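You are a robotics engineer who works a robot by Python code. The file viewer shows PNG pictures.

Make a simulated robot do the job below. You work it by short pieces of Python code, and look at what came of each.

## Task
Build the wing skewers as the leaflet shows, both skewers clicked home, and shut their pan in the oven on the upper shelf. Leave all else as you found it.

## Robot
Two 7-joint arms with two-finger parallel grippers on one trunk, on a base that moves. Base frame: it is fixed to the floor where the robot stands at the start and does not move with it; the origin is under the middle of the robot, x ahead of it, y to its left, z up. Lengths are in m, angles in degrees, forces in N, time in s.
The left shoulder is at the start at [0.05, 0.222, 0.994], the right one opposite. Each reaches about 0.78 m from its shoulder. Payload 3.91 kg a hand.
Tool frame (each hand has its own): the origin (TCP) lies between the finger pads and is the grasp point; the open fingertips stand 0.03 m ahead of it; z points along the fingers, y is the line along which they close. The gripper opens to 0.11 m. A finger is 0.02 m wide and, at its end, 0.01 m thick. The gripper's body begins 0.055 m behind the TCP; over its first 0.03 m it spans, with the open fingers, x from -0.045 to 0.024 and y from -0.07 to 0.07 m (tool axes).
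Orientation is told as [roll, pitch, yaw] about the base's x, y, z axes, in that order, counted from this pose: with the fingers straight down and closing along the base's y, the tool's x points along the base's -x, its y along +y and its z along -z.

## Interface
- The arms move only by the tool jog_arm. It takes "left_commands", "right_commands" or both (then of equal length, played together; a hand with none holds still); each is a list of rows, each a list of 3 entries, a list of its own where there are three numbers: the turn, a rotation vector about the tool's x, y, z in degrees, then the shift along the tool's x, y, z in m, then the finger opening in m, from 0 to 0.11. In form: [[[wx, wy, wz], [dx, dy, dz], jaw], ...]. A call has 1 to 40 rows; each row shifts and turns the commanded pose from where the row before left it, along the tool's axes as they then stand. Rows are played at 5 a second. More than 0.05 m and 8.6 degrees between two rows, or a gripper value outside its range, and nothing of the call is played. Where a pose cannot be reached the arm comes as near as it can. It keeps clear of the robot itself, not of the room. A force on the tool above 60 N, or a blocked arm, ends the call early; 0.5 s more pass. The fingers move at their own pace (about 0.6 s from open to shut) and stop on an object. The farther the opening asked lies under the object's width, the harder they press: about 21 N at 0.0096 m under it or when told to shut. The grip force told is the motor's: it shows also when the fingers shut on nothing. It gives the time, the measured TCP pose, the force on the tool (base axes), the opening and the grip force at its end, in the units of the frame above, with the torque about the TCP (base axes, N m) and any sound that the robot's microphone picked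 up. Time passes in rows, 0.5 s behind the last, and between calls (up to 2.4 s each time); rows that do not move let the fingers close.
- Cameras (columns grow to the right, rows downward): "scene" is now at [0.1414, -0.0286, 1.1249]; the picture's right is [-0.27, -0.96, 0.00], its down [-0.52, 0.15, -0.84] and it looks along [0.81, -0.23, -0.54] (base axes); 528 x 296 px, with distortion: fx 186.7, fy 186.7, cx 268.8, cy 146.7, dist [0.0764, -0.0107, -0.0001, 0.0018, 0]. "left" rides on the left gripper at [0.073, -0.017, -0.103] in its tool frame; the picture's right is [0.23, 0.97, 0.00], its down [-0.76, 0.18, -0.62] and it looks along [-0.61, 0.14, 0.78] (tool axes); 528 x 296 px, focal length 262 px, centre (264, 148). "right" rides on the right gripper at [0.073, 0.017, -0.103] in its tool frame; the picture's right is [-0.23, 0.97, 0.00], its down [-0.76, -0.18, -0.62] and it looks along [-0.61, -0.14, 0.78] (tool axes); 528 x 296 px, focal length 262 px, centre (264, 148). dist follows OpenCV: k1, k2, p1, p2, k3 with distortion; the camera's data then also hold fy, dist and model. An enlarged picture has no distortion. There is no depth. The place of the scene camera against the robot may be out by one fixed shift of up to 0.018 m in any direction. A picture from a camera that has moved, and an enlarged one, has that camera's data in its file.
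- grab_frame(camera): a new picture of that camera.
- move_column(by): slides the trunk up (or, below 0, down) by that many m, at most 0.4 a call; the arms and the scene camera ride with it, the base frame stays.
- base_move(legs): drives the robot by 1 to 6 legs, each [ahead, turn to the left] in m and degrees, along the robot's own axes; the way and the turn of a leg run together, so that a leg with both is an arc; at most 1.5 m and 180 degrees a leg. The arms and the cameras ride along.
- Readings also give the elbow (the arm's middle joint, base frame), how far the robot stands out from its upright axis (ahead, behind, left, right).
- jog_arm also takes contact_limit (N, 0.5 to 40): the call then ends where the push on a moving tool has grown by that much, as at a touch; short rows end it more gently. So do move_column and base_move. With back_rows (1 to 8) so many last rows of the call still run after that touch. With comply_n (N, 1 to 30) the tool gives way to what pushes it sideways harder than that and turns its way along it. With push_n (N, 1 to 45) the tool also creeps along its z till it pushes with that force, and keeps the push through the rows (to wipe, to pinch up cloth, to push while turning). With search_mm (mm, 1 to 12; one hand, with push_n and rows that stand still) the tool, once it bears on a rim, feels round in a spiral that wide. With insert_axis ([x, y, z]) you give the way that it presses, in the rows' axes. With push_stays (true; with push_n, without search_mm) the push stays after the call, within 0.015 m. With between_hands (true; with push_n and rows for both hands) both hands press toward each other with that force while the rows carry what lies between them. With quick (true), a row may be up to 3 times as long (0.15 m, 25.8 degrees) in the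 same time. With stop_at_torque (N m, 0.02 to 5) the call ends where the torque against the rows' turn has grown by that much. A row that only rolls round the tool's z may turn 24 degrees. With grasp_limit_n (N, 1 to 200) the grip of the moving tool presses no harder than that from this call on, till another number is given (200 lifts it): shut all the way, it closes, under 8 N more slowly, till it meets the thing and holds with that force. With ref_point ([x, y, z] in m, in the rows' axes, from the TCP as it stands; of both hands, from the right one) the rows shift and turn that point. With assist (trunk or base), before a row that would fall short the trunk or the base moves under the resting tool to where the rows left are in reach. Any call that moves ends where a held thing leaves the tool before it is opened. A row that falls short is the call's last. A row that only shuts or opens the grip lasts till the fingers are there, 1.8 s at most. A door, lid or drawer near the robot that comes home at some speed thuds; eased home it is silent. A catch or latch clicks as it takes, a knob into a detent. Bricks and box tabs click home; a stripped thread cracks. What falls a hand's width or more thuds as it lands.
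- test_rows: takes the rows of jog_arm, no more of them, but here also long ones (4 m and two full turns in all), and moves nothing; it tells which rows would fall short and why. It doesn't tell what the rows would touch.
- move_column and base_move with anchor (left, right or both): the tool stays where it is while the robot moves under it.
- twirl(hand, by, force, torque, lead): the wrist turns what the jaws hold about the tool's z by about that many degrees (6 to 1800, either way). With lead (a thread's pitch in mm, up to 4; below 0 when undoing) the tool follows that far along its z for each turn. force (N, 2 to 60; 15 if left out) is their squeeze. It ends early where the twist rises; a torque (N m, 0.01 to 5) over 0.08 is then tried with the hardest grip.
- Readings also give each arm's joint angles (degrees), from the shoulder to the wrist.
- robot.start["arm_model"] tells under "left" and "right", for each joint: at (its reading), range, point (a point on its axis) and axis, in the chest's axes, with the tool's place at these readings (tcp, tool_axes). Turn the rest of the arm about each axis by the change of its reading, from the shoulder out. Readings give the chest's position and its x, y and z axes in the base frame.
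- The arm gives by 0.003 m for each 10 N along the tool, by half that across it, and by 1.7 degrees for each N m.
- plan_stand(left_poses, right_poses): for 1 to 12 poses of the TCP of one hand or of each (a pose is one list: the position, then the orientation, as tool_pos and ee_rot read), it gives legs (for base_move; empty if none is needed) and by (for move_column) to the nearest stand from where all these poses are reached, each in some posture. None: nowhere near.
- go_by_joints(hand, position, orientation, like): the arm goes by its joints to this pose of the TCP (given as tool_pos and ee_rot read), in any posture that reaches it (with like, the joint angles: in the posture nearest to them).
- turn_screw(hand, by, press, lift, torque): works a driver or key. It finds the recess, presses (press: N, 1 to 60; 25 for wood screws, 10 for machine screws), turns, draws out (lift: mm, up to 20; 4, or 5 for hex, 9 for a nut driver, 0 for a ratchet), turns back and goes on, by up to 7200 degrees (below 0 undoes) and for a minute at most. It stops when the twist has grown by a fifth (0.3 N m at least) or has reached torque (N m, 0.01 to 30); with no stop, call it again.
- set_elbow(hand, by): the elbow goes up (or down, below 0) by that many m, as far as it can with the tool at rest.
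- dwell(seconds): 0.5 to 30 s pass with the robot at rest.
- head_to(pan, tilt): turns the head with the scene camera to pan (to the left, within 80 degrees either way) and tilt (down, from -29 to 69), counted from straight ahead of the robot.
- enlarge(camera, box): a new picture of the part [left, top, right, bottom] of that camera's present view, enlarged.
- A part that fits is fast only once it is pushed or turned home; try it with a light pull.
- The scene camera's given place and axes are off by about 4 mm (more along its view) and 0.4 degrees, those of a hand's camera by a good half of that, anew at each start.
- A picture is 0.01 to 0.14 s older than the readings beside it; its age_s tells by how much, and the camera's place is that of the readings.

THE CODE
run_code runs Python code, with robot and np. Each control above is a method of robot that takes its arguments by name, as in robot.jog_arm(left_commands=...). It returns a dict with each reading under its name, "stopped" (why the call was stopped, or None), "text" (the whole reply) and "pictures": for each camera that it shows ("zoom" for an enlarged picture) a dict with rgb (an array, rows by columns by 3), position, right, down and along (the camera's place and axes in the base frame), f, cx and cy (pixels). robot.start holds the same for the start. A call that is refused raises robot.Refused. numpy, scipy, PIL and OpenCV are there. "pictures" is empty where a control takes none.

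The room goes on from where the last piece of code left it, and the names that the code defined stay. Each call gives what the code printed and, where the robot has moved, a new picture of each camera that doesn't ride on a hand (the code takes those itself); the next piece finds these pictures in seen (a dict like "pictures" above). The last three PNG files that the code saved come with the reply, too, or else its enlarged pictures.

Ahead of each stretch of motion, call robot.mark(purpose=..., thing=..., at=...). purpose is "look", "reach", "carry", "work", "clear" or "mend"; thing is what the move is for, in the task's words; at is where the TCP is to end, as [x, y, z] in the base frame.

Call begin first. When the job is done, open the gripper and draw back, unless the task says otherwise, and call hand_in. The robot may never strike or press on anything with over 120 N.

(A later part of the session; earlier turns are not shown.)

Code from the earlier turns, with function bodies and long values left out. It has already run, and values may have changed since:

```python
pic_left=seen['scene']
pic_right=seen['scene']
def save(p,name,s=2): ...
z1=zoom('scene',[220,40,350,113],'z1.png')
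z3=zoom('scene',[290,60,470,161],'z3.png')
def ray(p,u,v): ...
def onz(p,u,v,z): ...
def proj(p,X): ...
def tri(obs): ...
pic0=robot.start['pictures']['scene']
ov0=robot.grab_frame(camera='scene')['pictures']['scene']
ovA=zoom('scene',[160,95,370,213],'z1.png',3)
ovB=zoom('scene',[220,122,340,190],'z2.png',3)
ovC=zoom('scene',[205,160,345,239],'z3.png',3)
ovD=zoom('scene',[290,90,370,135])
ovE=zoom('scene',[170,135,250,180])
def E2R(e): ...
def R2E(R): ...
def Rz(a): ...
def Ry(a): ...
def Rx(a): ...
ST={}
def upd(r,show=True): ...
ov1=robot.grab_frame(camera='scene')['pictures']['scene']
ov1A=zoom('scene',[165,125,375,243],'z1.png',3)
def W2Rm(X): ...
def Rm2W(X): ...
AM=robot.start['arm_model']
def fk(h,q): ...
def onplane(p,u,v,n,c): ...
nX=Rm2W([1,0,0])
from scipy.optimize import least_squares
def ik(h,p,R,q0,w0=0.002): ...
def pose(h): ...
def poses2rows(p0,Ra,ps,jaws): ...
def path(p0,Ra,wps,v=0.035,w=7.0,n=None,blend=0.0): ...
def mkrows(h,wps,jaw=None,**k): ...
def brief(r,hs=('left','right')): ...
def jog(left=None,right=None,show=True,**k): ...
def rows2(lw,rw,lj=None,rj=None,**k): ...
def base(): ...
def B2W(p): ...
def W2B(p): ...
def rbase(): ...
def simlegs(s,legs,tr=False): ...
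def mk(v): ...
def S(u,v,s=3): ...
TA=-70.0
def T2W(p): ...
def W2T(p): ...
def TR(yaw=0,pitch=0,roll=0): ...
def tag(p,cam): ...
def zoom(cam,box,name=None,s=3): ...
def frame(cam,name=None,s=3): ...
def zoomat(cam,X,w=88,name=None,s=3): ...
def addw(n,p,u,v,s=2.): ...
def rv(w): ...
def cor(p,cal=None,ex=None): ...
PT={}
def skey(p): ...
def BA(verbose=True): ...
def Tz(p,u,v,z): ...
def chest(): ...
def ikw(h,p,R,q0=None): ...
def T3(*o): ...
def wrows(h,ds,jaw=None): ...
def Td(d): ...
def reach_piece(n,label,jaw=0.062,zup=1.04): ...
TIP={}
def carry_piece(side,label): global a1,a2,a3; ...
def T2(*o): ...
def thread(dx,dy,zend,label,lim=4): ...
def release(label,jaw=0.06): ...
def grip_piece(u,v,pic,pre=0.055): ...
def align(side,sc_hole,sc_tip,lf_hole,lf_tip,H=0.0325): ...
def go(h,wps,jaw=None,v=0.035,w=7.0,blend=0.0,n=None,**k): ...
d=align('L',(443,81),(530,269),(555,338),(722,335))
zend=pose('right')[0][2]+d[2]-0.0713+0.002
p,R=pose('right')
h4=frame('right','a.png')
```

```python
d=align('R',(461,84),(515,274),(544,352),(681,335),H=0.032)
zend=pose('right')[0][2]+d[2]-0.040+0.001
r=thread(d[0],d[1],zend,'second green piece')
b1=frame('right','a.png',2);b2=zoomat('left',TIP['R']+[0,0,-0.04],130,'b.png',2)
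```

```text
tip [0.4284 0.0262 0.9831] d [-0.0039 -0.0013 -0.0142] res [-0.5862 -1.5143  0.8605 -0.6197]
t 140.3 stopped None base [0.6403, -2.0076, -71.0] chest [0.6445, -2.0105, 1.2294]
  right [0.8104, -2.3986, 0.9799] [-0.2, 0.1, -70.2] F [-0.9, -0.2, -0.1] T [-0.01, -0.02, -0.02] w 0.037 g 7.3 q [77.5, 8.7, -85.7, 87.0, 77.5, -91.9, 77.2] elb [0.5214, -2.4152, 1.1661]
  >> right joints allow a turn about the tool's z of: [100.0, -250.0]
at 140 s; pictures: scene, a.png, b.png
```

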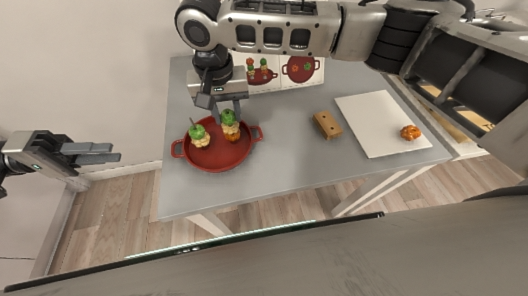

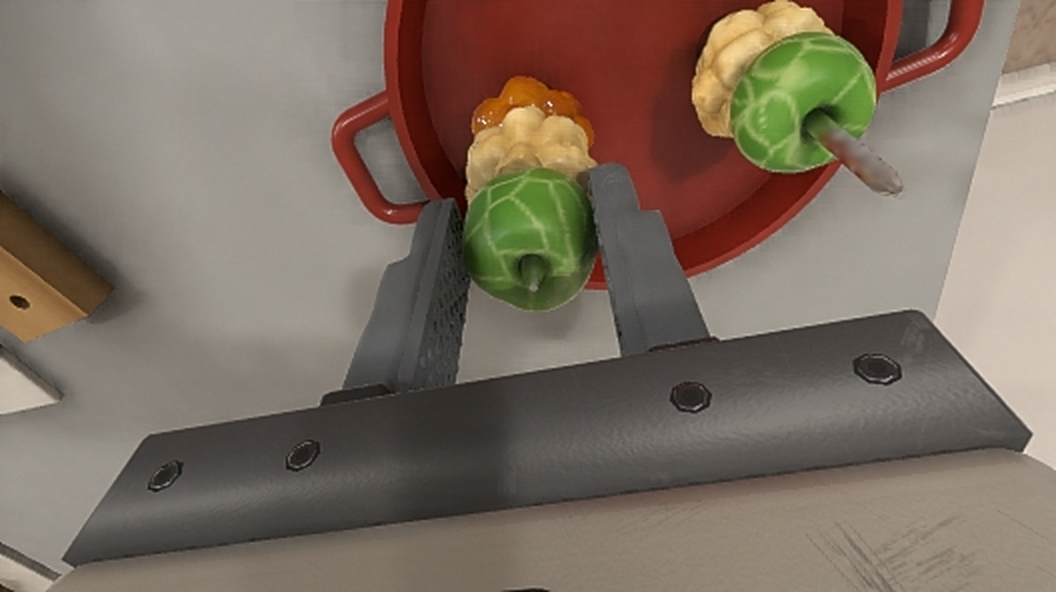

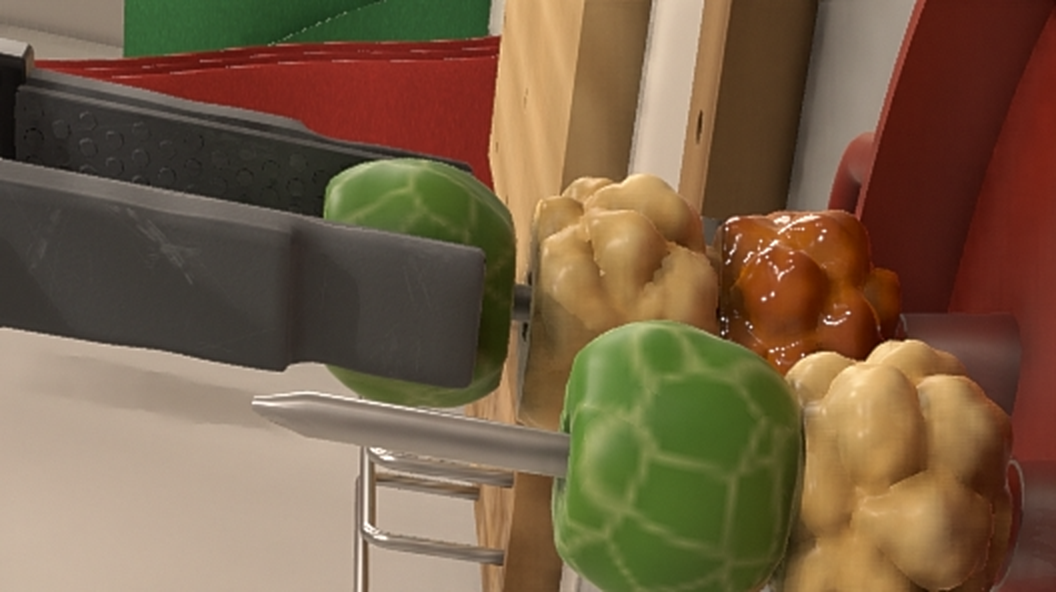

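```python
release('second green piece',jaw=0.062)
r=reach_piece('o2','second orange piece',jaw=0.062,zup=1.045)
p,R=pose('right');print(R.T@(PT['o2']-p))
h4=frame('right','a.png')
```

```text
t 140.8 stopped None base [0.6403, -2.0076, -71.0] chest [0.6444, -2.0105, 1.2294]
  right [0.8102, -2.3982, 0.9797] [-0.2, 0.1, -70.2] F [0.4, -0.6, 0.4] T [0.0, -0.01, 0.04] w 0.0621 g 0.1 q [77.5, 8.7, -85.7, 87.1, 77.5, -91.9, 77.3] elb [0.5225, -2.4126, 1.1653]
  >> left_mean force: [0.32, -0.09, 0.08]
  >> right_mean force: [-0.45, 0.08, -0.19]
  >> right joints allow a turn about the tool's z of: [100.0, -250.0]
t 145.2 stopped None base [0.6403, -2.0076, -71.0] chest [0.6435, -2.0108, 1.2308]
  right [0.3191, -2.5022, 0.8921] [0.0, 0.0, -70.2] F [-0.3, -0.5, -1.0] T [0.02, -0.02, 0.03] w 0.0621 g 0.1 q [57.7, 83.1, -82.9, 96.6, 82.9, -65.6, 14.2] elb [0.1887, -2.2745, 1.2047]
  >> right joints allow a turn about the tool's z of: [150.0, -180.0]
[ 0.0003 -0.0002  0.0035]
at 145 s; pictures: scene, a.png
```

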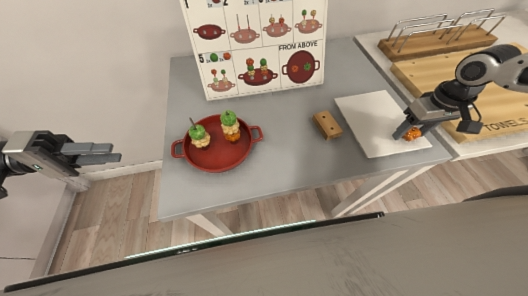

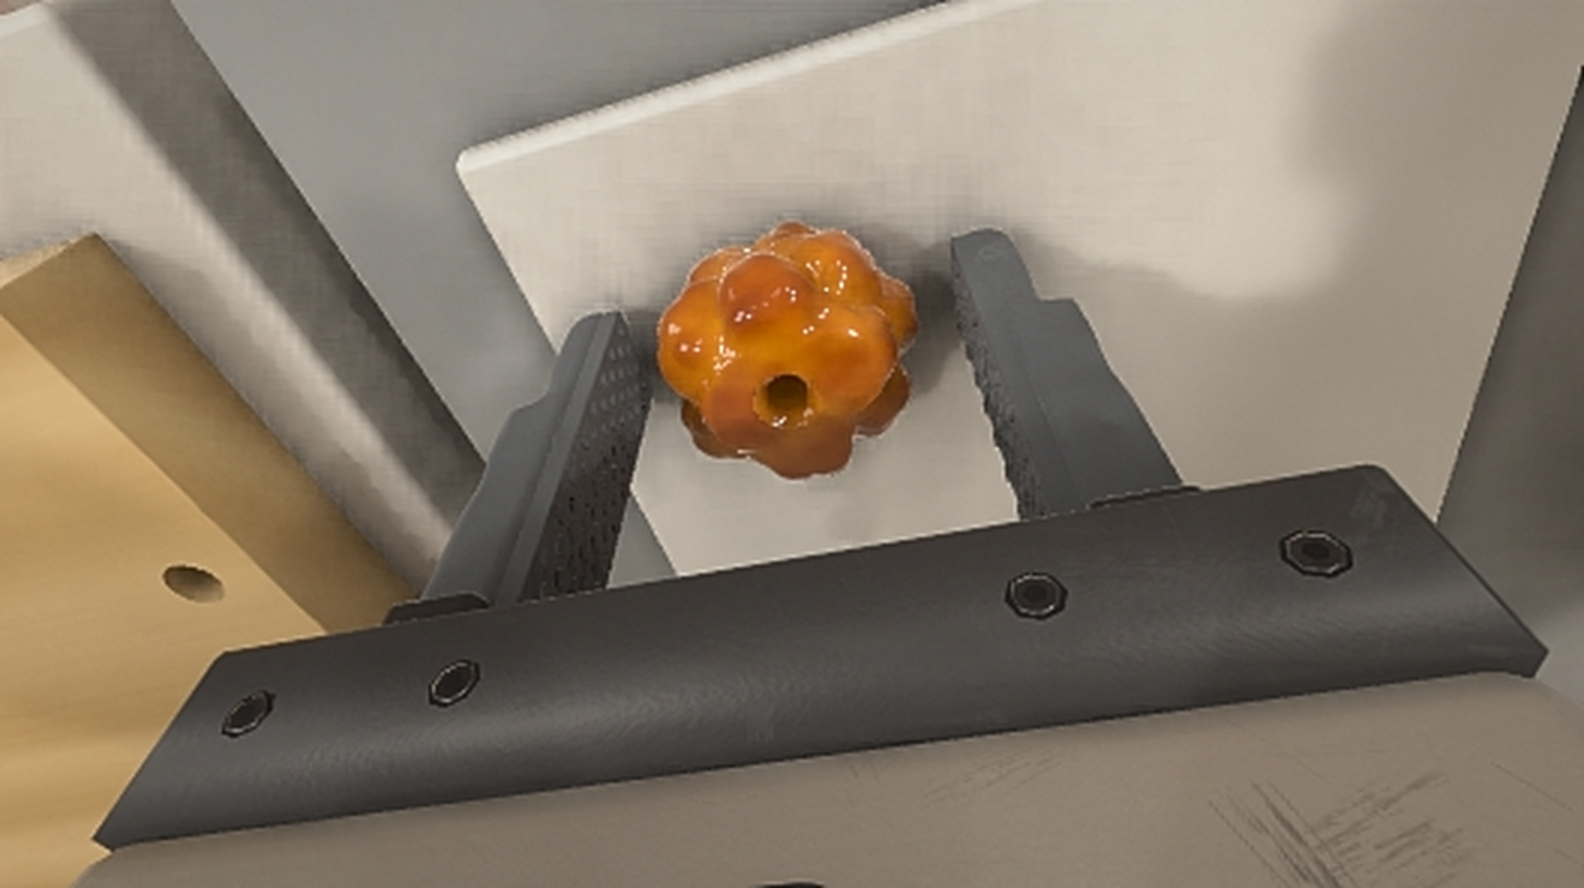

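```python
HZ=grip_piece(785,400,h4)
r=carry_piece('L','second orange piece')
```

```text
off [ 0.0018 -0.0004  0.0037]
t 146.4 stopped None base [0.6403, -2.0076, -71.0] chest [0.6435, -2.0107, 1.2308]
  right [0.3182, -2.5006, 0.8959] [0.0, -0.1, -70.2] F [0.2, -0.5, 0.1] T [0.0, 0.01, 0.0] w 0.0473 g 7.6 q [57.8, 83.8, -82.7, 97.3, 83.0, -65.8, 14.2] elb [0.186, -2.272, 1.2048]
  >> right joints allow a turn about the tool's z of: [150.0, -180.0]
t 151.2 stopped None base [0.6403, -2.0076, -71.0] chest [0.6441, -2.0119, 1.2284]
  right [0.8868, -2.3652, 1.0365] [0.1, -0.2, -69.7] F [0.0, 0.0, -0.2] T [-0.03, -0.04, 0.0] w 0.0471 g 6.8 q [83.4, -7.2, -82.1, 73.2, 81.0, -96.2, 78.4] elb [0.599, -2.3865, 1.1949]
  >> right joints allow a turn about the tool's z of: [90.0, -250.0]
at 151 s; pictures: scene, a.png, b.png, c.png
```

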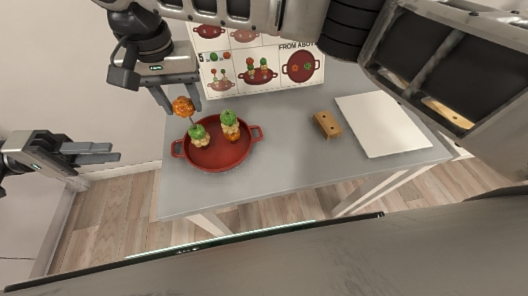

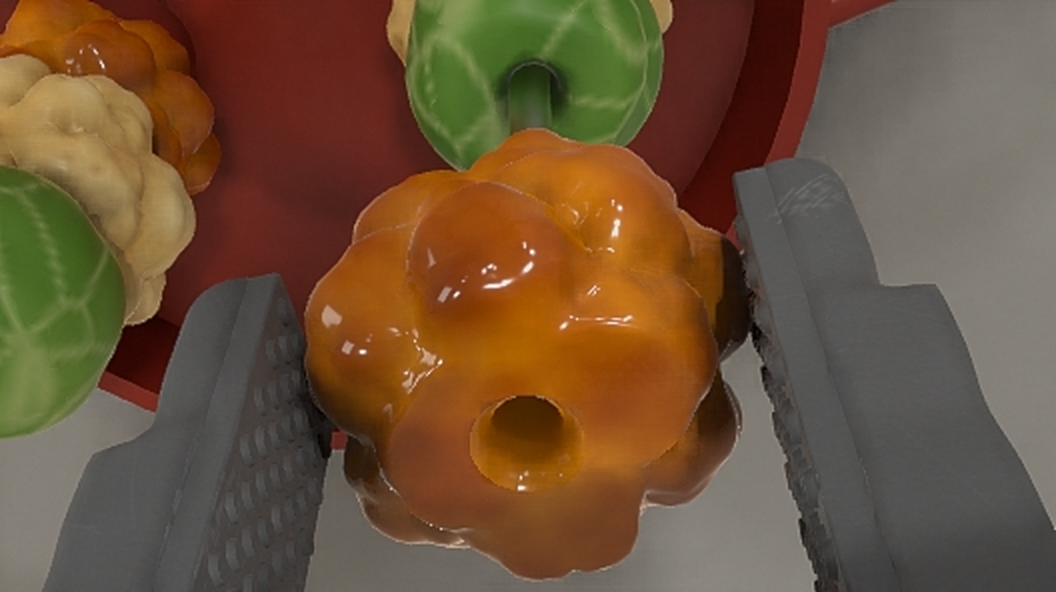

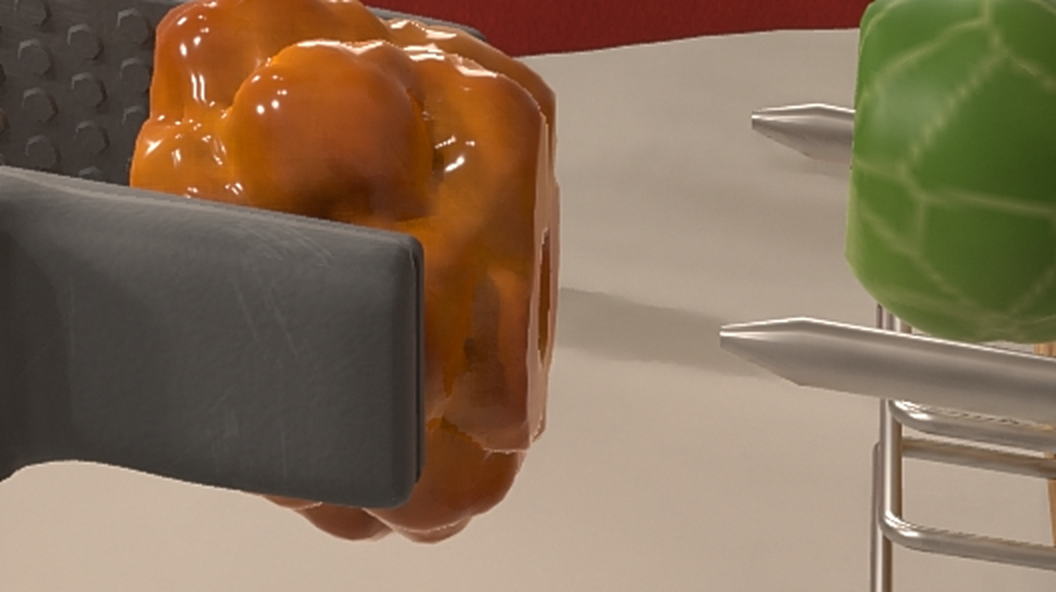

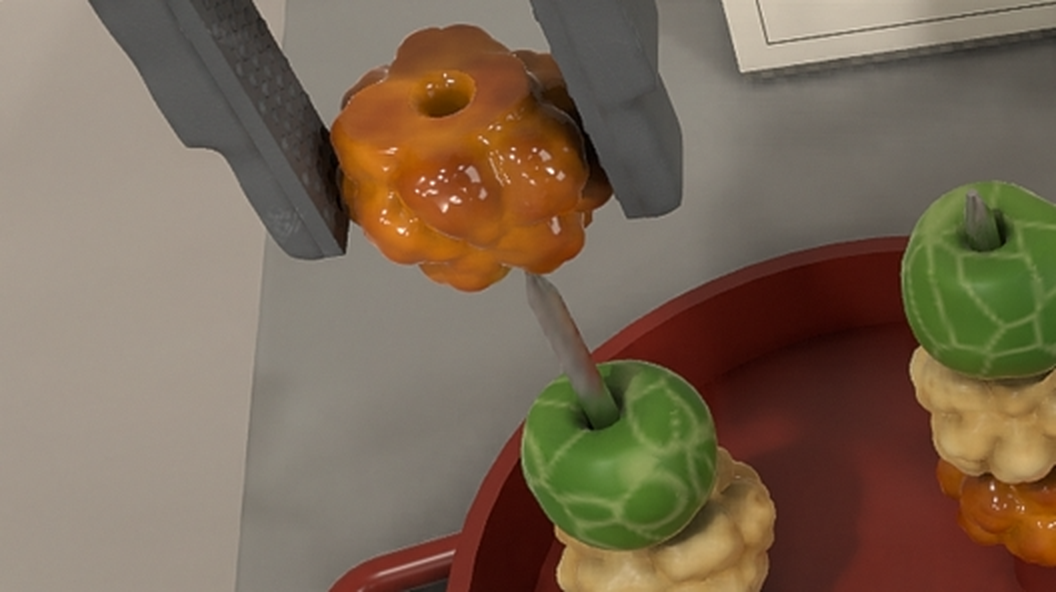

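```python
d=align('L',(444,94),(531,272),(545,298),(721,335),H=0.032)
zend=pose('right')[0][2]+d[2]-0.041
r=thread(d[0],d[1],zend,'second orange piece')
if abs(r['right_tool_pos'][2]-zend)<0.006: release('second orange piece',jaw=0.06)
b1=frame('right','a.png',2);b2=zoomat('left',TIP['L']+[0,0,-0.05],150,'b.png',2)
b3=zoom('scene',[190,0,350,102],'c.png',3)
```

```text
tip [0.4224 0.1098 0.9829] d [ 0.0005  0.0011 -0.0151] res [-0.6471 -1.5127  0.7536 -0.5267]
t 153.9 stopped None base [0.6403, -2.0076, -71.0] chest [0.6446, -2.0117, 1.2286]
  right [0.8883, -2.3648, 0.9791] [0.1, -0.2, -69.7] F [0.1, 0.7, -0.5] T [-0.01, 0.0, 0.0] w 0.0471 g 6.4 q [78.4, -7.2, -87.2, 71.5, 77.7, -90.2, 77.4] elb [0.5958, -2.3841, 1.1701]
  >> right joints allow a turn about the tool's z of: [100.0, -250.0]
t 154.5 stopped None base [0.6403, -2.0076, -71.0] chest [0.6446, -2.0117, 1.2285]
  right [0.8884, -2.3648, 0.9792] [0.2, -0.2, -69.7] F [-1.1, 0.4, -0.2] T [0.02, 0.01, 0.0] w 0.0602 g 0.0 q [78.4, -7.2, -87.2, 71.5, 77.7, -90.1, 77.4] elb [0.5958, -2.3841, 1.1701]
  >> left_mean force: [0.17, -0.21, -0.04]
  >> right_mean force: [0.08, 0.07, -0.14]
  >> right joints allow a turn about the tool's z of: [100.0, -250.0]
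at 155 s; pictures: scene, a.png, b.png, c.png
```

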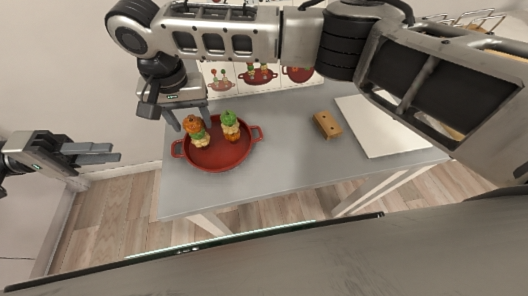

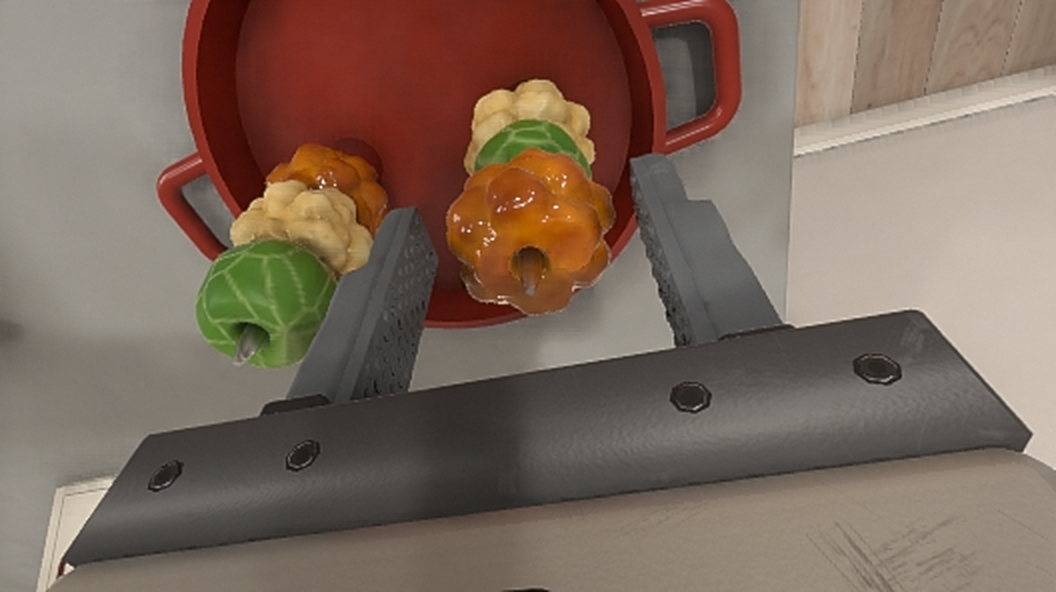

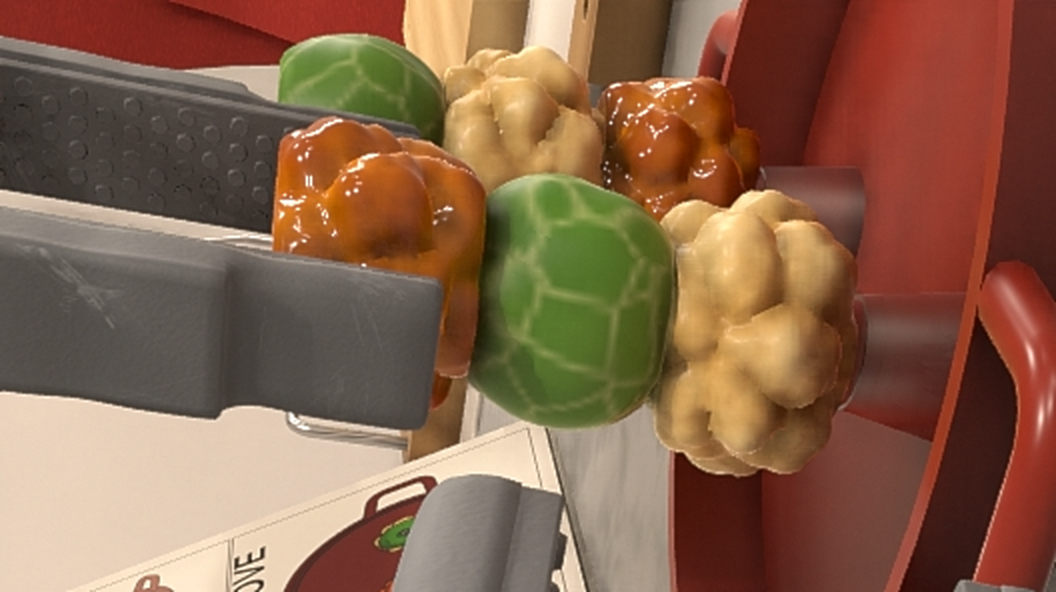

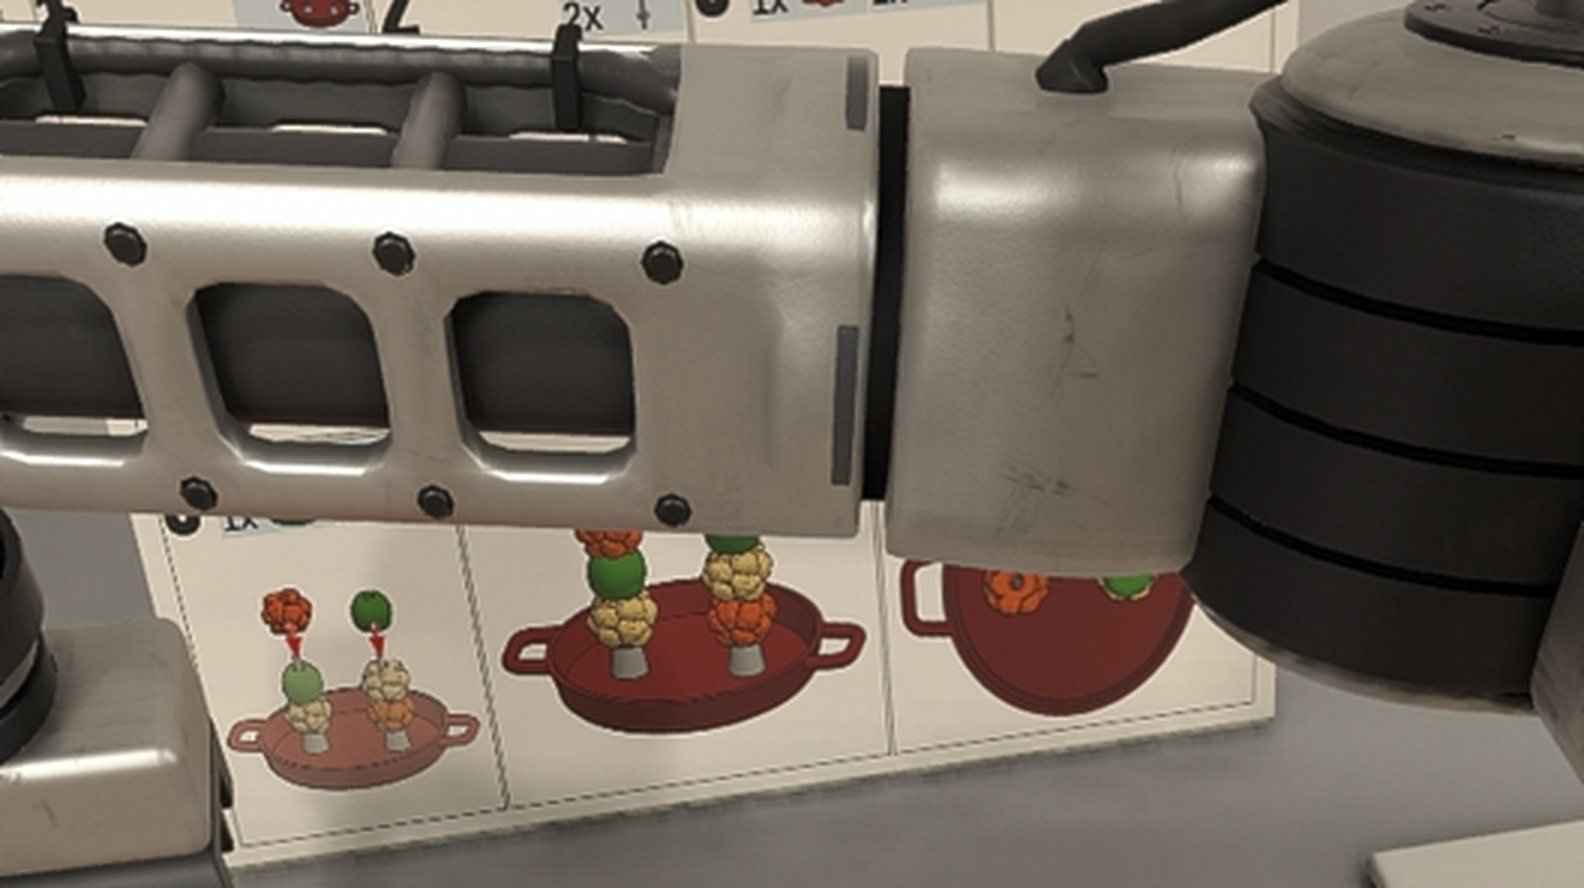

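```python
st0={k:v for k,v in robot.start.items() if k!='pictures'}
for p_ in (pic0,pic_right,pic_left,ov0,ovA,ovB,ovC,ovD,ovE,ov1,ov1A,z1,z3): p_['cam']='scene';p_['st']=st0
prs=dict(winBL=((554,802),(541,778)),winBR=((1173,529),(1108,486)),dispBL=((810,174),(773,249)),dispBR=((1040,119),(979,177)),doorTR=((1372,77),(1283,99)),
 doorBR=((1262,567),(1193,511)),plinthBR=((1239,622),(1172,554)),barL=((428,480),(440,556)),barR=((1368,187),(1276,206)),knob3=((755,108),(722,235)),knob1=((423,185),(438,338)))
for n,(a,b) in prs.items():
    X_,e=T3((ovA,*a),(ov1A,*b));print(n,W2Rm(X_),e)
for Xp in (0.90,0.93):
    print('racks',[W2Rm(onplane(cor(ovB),*S(u,v),nX,Xp)) for u,v in [(168,549),(1165,203),(197,800),(1080,453)]])
def Rdoor(al,be):
    al,be=np.radians([al,be]);z0=np.array([np.cos(al),0,-np.sin(al)]);y=-np.array([np.sin(al),0,np.cos(al)]);Y=np.array([0,1.,0])
    z=z0*np.cos(be)+Y*np.sin(be);return np.array([np.cross(y,z),y,z]).T
def iks(h,stand,zc,p,R,q0):
    o=np.array([stand[0],stand[1],zc]);C=Rz(stand[2]);s,ep,er=ik(h,C.T@(np.array(p)-o),C.T@R,q0);pts=fk(h,s)[2];return s,ep,er,o+C@pts[3],o+C@pts[5]
HG=np.array([0.87,0.22]);BAR=np.array([0.775,0.66])
def arc(P,phi):
    d=np.array(P)-HG;c,s=np.cos(np.radians(phi)),np.sin(np.radians(phi));return HG+[c*d[0]-s*d[1],s*d[0]+c*d[1]]
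for stand,zc in [((0.22,-1.30,90),0.78),((0.2,-1.28,70),0.78)]:
    q=[20,30,0,110,0,-40,30];print(stand,zc)
    for phi,al in [(0,30),(15,30),(30,30),(45,30),(60,22),(70,14),(80,5)]:
        b=arc(BAR,phi);s,ep,er,el,wr=iks('right',stand,zc,[b[0],-0.88,b[1]],Rdoor(al,20),q);q=s;print(phi,s.round(0),round(ep,3),round(er,1),el.round(2),wr.round(2))
    for P,al in [([0.92,-0.8,0.5],10),([0.38,-0.92,0.23],45)]:
        s,ep,er,el,wr=iks('right',stand,zc,P,Rdoor(al,25),q);print(P,s.round(0),round(ep,3),round(er,1),el.round(2),wr.round(2))
```

```text
winBL [ 0.8139 -0.2531  0.3067] [0.0007, 0.0007]
winBR [ 0.8494 -0.8819  0.2907] [0.0005, 0.0005]
dispBL [ 0.8302 -0.4739  0.7484] [0.0003, 0.0003]
dispBR [ 0.8363 -0.6609  0.747 ] [0.0005, 0.0005]
doorTR [ 0.8495 -1.0144  0.7106] [0.0002, 0.0002]
doorBR [ 0.8359 -1.0046  0.2039] [0.0009, 0.0009]
plinthBR [ 0.8593 -1.0176  0.1062] [0.0001, 0.0001]
barL [ 0.7552 -0.1919  0.6581] [0.0004, 0.0004]
barR [ 0.7855 -0.9565  0.6512] [0.0008, 0.0008]
knob3 [ 0.7601 -0.3979  0.8314] [0.0007, 0.0007]
knob1 [ 0.7514 -0.2117  0.8302] [0.0013, 0.0013]
racks [array([ 0.9   , -0.2956,  0.4913]), array([ 0.9   , -0.8226,  0.5087]), array([ 0.9   , -0.295 ,  0.3503]), array([ 0.9   , -0.7881,  0.3665])]
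racks [array([ 0.93  , -0.3044,  0.4673]), array([ 0.93  , -0.8516,  0.4853]), array([ 0.93  , -0.3039,  0.3209]), array([ 0.93  , -0.8158,  0.3377])]
(0.22, -1.3, 90) 0.78
0 [  14.   49.    8.  114.   -6. -100.  -22.] 0.0 0.0 [ 0.67 -1.19  0.6 ] [ 0.62 -0.95  0.75]
15 [  17.   39.   -9.  122.  -20. -112.  -16.] 0.0 0.0 [ 0.63 -1.16  0.56] [ 0.51 -0.95  0.71]
30 [  15.   25.  -24.  118.  -37. -114.  -10.] 0.0 0.0 [ 0.56 -1.16  0.52] [ 0.41 -0.95  0.64]
45 [  12.   15.  -35.  103.  -46. -110.    5.] 0.0 0.0 [ 0.51 -1.17  0.5 ] [ 0.34 -0.95  0.55]
60 [  14.    4.  -43.   72.  -53. -103.   24.] 0.0 0.0 [ 0.45 -1.16  0.49] [ 0.28 -0.95  0.42]
70 [ 25. -11. -45.  25. -56. -94.  47.] 0.0 0.0 [ 0.37 -1.12  0.52] [ 0.25 -0.94  0.32]
80 [ 26. -14. -51.   8. -54. -75.  56.] 0.019 19.5 [ 0.36 -1.11  0.53] [ 0.27 -0.98  0.29]
[0.92, -0.8, 0.5] [ 27.  50. -24.  53. -34. -49.  15.] 0.0 0.0 [ 0.66 -1.14  0.61] [ 0.75 -0.88  0.53]
[0.38, -0.92, 0.23] [  9.  -0. -45.  59. -44. -81.  47.] 0.0 0.0 [ 0.43 -1.19  0.49] [ 0.26 -1.    0.35]
(0.2, -1.28, 70) 0.78
0 [ 43.  37. -26.  98.  -6. -94. -21.] 0.0 0.0 [ 0.65 -1.2   0.62] [ 0.62 -0.95  0.75]
15 [  39.   28.  -36.  107.  -17. -106.  -14.] 0.0 0.0 [ 0.61 -1.18  0.58] [ 0.51 -0.95  0.71]
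30 [  33.   18.  -47.  105.  -28. -110.   -4.] 0.0 0.0 [ 0.56 -1.18  0.55] [ 0.41 -0.95  0.64]
45 [  28.    8.  -56.   91.  -36. -107.    9.] 0.0 0.0 [ 0.5  -1.18  0.52] [ 0.34 -0.95  0.55]
60 [ 26.  -4. -66.  59. -43. -99.  28.] 0.0 0.0 [ 0.44 -1.17  0.52] [ 0.28 -0.95  0.42]
70 [ 32. -22. -90.  12. -25. -84.  51.] 0.005 5.3 [ 0.35 -1.13  0.55] [ 0.26 -0.96  0.34]
80 [ 28. -20. -97.   8. -24. -67.  54.] 0.026 25.3 [ 0.36 -1.15  0.54] [ 0.29 -1.    0.3 ]
[0.92, -0.8, 0.5] [ 63.  20. -77.   8. -28. -32.  35.] 0.003 1.7 [ 0.59 -1.09  0.66] [ 0.75 -0.89  0.53]
[0.38, -0.92, 0.23] [ 27.  -6. -87.  47. -17. -80.  57.] 0.0 0.0 [ 0.43 -1.16  0.52] [ 0.26 -1.    0.35]
at 155 s; pictures: none, as the robot has not moved
```

```python
p,R=pose('right')
Rpre=Rz(TA)@Rz(-90)@Rdoor(30,20)
lw=[(T2W([0.43,0.27,0.98]),TR(pitch=-45))]
rw=[(np.r_[p[:2],1.055],TR()),(T2W([0.42,-0.1,1.07]),TR(pitch=-8,roll=-10)),(T2W([0.41,-0.41,1.14]),Rpre)]
L,Rr=rows2(lw,rw,lj=0.04,rj=0.06,blend=0.02)
print(len(L),robot.test_rows(left_commands=L,right_commands=Rr)['text'])
s0=rbase();goal=np.array([0.22,-1.34,90])
def mk(v): return [[-v[0],v[2]],[v[1],goal[2]-s0[2]-v[2]]]
sol=least_squares(lambda v:np.r_[(simlegs(s0,mk(v))-goal)[:2],(v[2]-95)*1e-3],[0.4,0.8,95]).x
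legs=[[round(float(a),3),round(float(b),1)] for a,b in mk(sol)];print(legs)
T=simlegs(s0,legs,True)
def boxclear(T,P,f=0.285,b=0.293,w=0.29):
    out=[]
    for x,y,a in T:
        d=Rz(-a)@[P[0]-x,P[1]-y,0];out.append(np.hypot(max(d[0]-f,-b-d[0],0),max(abs(d[1])-w,0)))
    return min(out)
print(T[::4]);print([boxclear(T,P) for P in [(-0.278,-1.281),(-0.5,-1.281),(0.1,-2.39),(0.135,-2.39),(-0.58,-2.39)]])
```

```text
19 every row is in reach
[[-0.336, 95.0], [0.842, 86.0]]
[[ -0.0854  -2.0887 -86.25  ]
 [ -0.1007  -2.0236 -67.25  ]
 [ -0.1364  -1.967  -48.25  ]
 [ -0.1886  -1.9251 -29.25  ]
 [ -0.2516  -1.9025 -10.25  ]
 [ -0.2599  -1.8953   8.3   ]
 [ -0.0993  -1.8465  25.5   ]
 [  0.0396  -1.7524  42.7   ]
 [  0.1445  -1.6214  59.9   ]
 [  0.206   -1.4653  77.1   ]]
[np.float64(0.20818947557858408), np.float64(0.27517728280843107), np.float64(0.027750677378912014), np.float64(0.030039786901967014), np.float64(0.18047123495412387)]
at 155 s; pictures: scene
```

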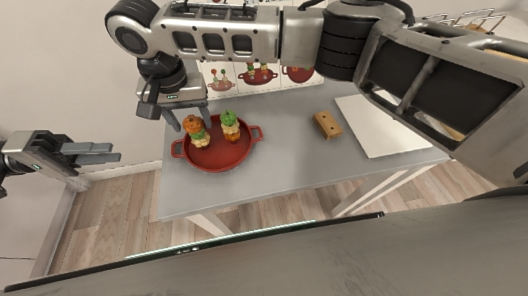

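```python
robot.mark(purpose="clear", thing="wing skewers", at=rw[-1][0].tolist())
r=jog(left=L,right=Rr,grasp_limit_n=200);print(r['stands out'])
fP=zoomat('scene',(PT['sL']+PT['sR'])/2+[0,0,0.04],120,'a.png')
fL=frame('left','b.png',2)
```

```text
t 158.9 stopped None base [0.6404, -2.0076, -71.0] chest [0.6446, -2.0125, 1.2296]
  left [1.0406, -2.3197, 0.9807] [-0.1, -44.9, -69.9] F [0.0, -0.7, -0.1] T [0.0, 0.02, -0.04] w 0.0403 g 0.1 q [19.1, 68.5, -39.8, 133.2, 23.3, -66.2, 62.9] elb [1.1441, -1.9461, 1.1211]
  right [0.3939, -2.5313, 1.1404] [-61.6, -9.8, -52.4] F [-0.9, -1.1, -0.2] T [0.01, -0.03, -0.01] w 0.0602 g 0.0 q [127.6, 62.1, -133.1, 128.0, 47.5, -110.1, 44.4] elb [0.2502, -2.3361, 1.3131]
  >> left joints allow a turn about the tool's z of: [250.0, -180.0]
  >> right joints allow a turn about the tool's z of: [130.0, -220.0]
[0.451, 0.293, 0.565, 0.549]
at 159 s; pictures: scene, a.png, b.png
```

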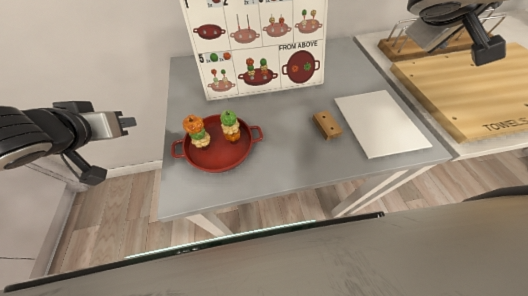

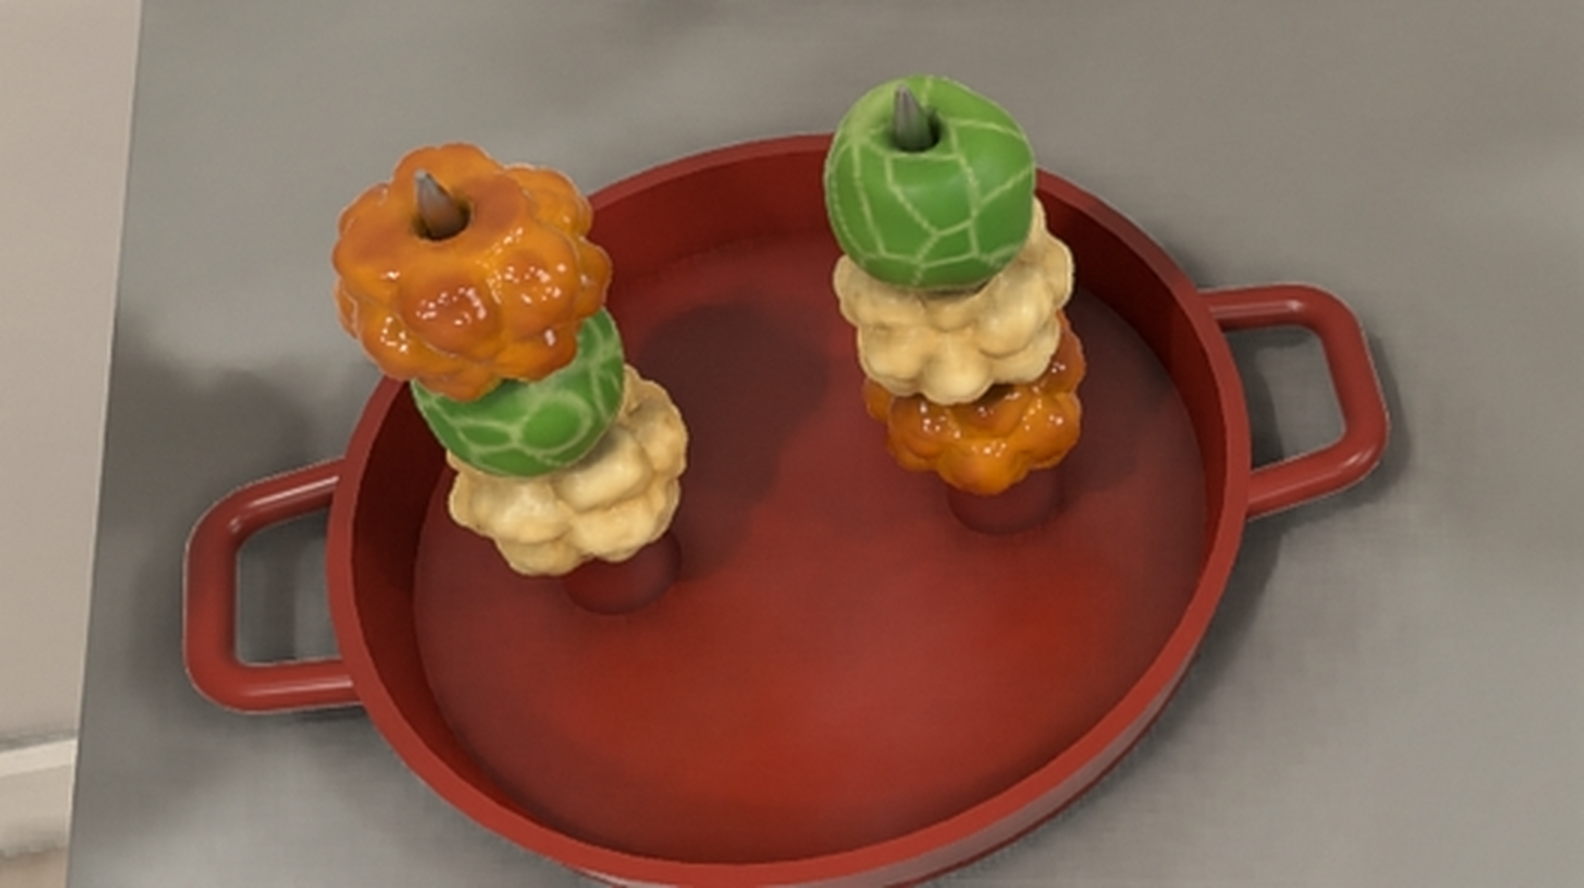

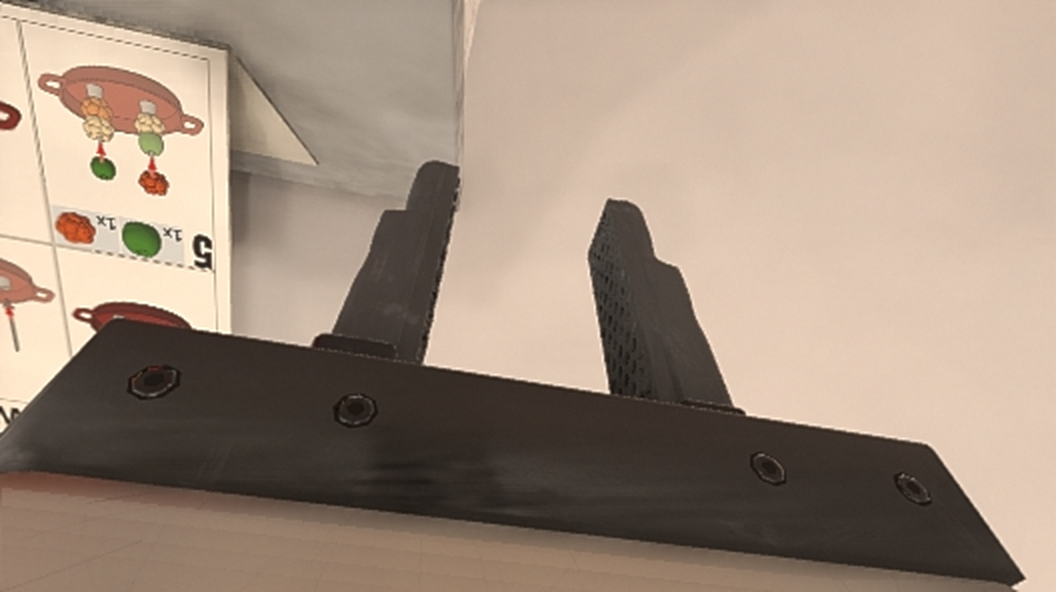

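```python
robot.mark(purpose="reach", thing="oven door handle", at=Rm2W([0.65,-0.93,0.73]).tolist())
r=upd(robot.set_elbow(hand='left',by=-0.16),False);brief(r,['left']);print(r['stands out'])
r=upd(robot.set_elbow(hand='right',by=-0.27),False);brief(r,['right']);print(r['stands out'])
```

```text
t 160.8 stopped None base [0.6403, -2.0076, -71.0] chest [0.6447, -2.0124, 1.2299]
  left [1.0405, -2.3195, 0.9805] [0.0, -44.9, -70.0] F [0.6, 0.2, -0.8] T [-0.01, -0.01, 0.0] w 0.0403 g 0.0 q [-2.9, 25.7, 0.1, 133.2, 16.8, -82.9, 17.8] elb [0.9898, -1.9481, 0.9605]
[0.451, 0.293, 0.416, 0.549]
t 161.8 stopped None base [0.6403, -2.0076, -71.0] chest [0.6445, -2.0125, 1.2296]
  right [0.394, -2.5312, 1.1401] [-61.4, -9.7, -52.5] F [-0.3, -0.9, -0.6] T [0.0, 0.01, 0.01] w 0.0602 g 0.0 q [116.6, 65.6, -120.2, 128.0, 43.0, -114.4, 39.8] elb [0.244, -2.3407, 1.2816]
  >> right hand out of reach, approached as far as the arm can: row 1
[0.451, 0.293, 0.416, 0.554]
at 162 s; pictures: scene
```

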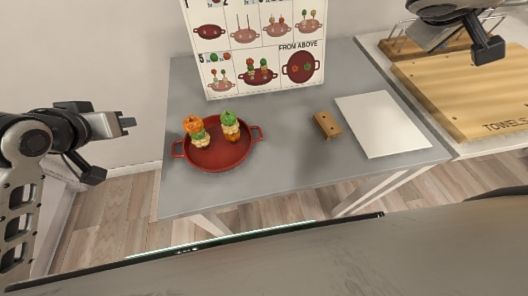

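```python
def virt(stand,zc,P,Rm):
    o,C=chest();Cs=Rz(stand[2]);return o+C@(Cs.T@(np.array(P)-[stand[0],stand[1],zc])),C@Cs.T@Rm
for stand,zc in [((0.22,-1.32,90),0.78),((0.22,-1.32,75),0.78)]:
    w=[]
    for phi,al in [(0,30),(15,30),(30,30),(45,30),(60,22),(68,15)]:
        b=arc(BAR,phi);w.append(virt(stand,zc,[b[0],-0.88,b[1]],Rdoor(al,20)))
    rows=mkrows('right',w);t=robot.test_rows(right_commands=rows);print(len(rows),t['text'])
print(t.keys())
def swivels(h,p,R):
    m=AM[h];sh=np.array(m['point'][1]);w=np.array(p)-R[:,2]*0.19;d=w-sh;D=np.linalg.norm(d);u=d/D;a,b=0.2983,0.2887
    if D>0.586: return None
    x=(D*D+a*a-b*b)/(2*D);rr=np.sqrt(a*a-x*x);dn=np.array([0,0,-1.]);dn=dn-u*(dn@u);dn/=np.linalg.norm(dn);ou=np.cross(dn,u)*(1 if h=='right' else -1)
    return [(s,int(np.degrees(np.arccos(((w-(sh+u*x+rr*(dn*np.cos(np.radians(s))+ou*np.sin(np.radians(s)))))/b)@R[:,2])))) for s in range(0,161,20)]
o,C=chest()
for P,Rm in w: print(swivels('right',C.T@(P-o),C.T@Rm))
```

```text
22 every row is in reach
22 right hand would fall short: row 21, 22 (row 21: the arm is stretched; short by 0.018 m and 2.0 degrees; the last pose is in reach with the trunk moved by -0.15 m; with assist the robot looks for a place from which the rows are in reach)
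dict_keys(['stopped', 'text', 'right hand would fall short', 'pictures'])
[(0, 79), (20, 86), (40, 91), (60, 92), (80, 89), (100, 83), (120, 74), (140, 64), (160, 52)]
[(0, 85), (20, 95), (40, 102), (60, 105), (80, 104), (100, 98), (120, 89), (140, 77), (160, 64)]
[(0, 88), (20, 99), (40, 108), (60, 112), (80, 111), (100, 106), (120, 96), (140, 85), (160, 71)]
[(0, 88), (20, 98), (40, 106), (60, 110), (80, 109), (100, 104), (120, 96), (140, 86), (160, 74)]
[(0, 85), (20, 91), (40, 96), (60, 98), (80, 99), (100, 97), (120, 92), (140, 87), (160, 80)]
None
at 162 s; pictures: scene
```

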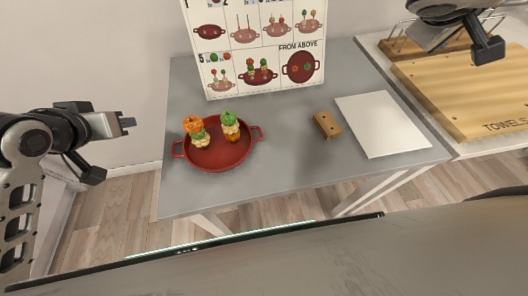

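```python
r=upd(robot.base_move(legs=legs),False);brief(r);print(rbase())
r=upd(robot.head_to(pan=-30,tilt=48),False)
v0=frame('scene','a.png')
```

```text
t 170.4 stopped None base [0.6566, -1.1817, 110.6] chest [0.6552, -1.1822, 1.229]
  left [0.2513, -0.8829, 0.9803] [-0.2, -45.0, 111.8] F [0.1, -0.1, 1.2] T [0.0, 0.01, -0.01] w 0.0403 g 0.0 q [-2.7, 25.6, -0.2, 133.3, 16.2, -83.1, 18.4] elb [0.307, -1.2523, 0.9629]
  right [0.8923, -0.6572, 1.1404] [-61.5, -9.8, 128.8] F [-0.4, 0.0, 0.0] T [-0.02, 0.0, 0.02] w 0.0602 g 0.0 q [116.6, 65.6, -120.0, 128.0, 43.0, -114.4, 39.7] elb [1.0483, -0.8442, 1.2835]
  >> cut short: leg 1, 2
[ 0.2128 -1.335  90.6   ]
at 172 s; pictures: scene, a.png
```

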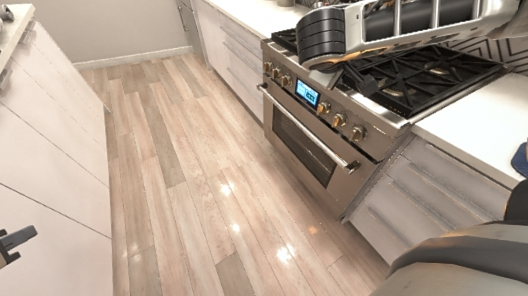

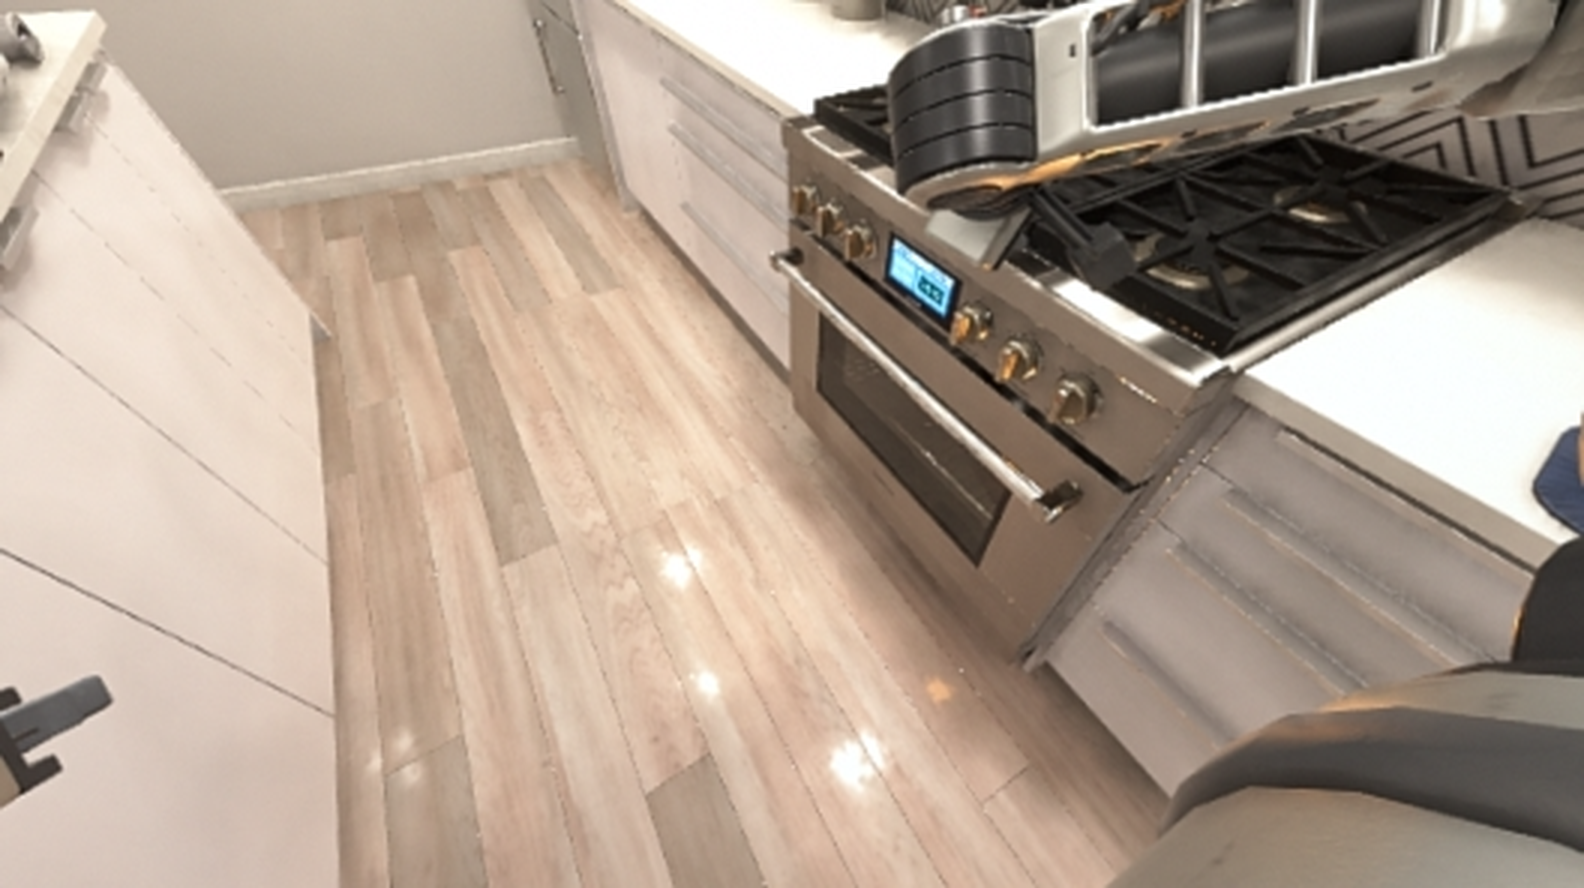

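```python
v0A=zoom('scene',[240,50,390,134],'a.png');v0B=zoom('scene',[260,125,450,232],'b.png');v0h=frame('right','c.png',2)
print(W2Rm(ST['right_elbow']),W2Rm(ST['right_tool_pos']),W2Rm(ST['left_elbow']))
```

```text
[ 0.6944 -1.1507  1.2813] [ 0.614  -0.9223  1.1408] [-0.1398 -1.2818  0.9629]
at 172 s; pictures: a.png, b.png, c.png
```

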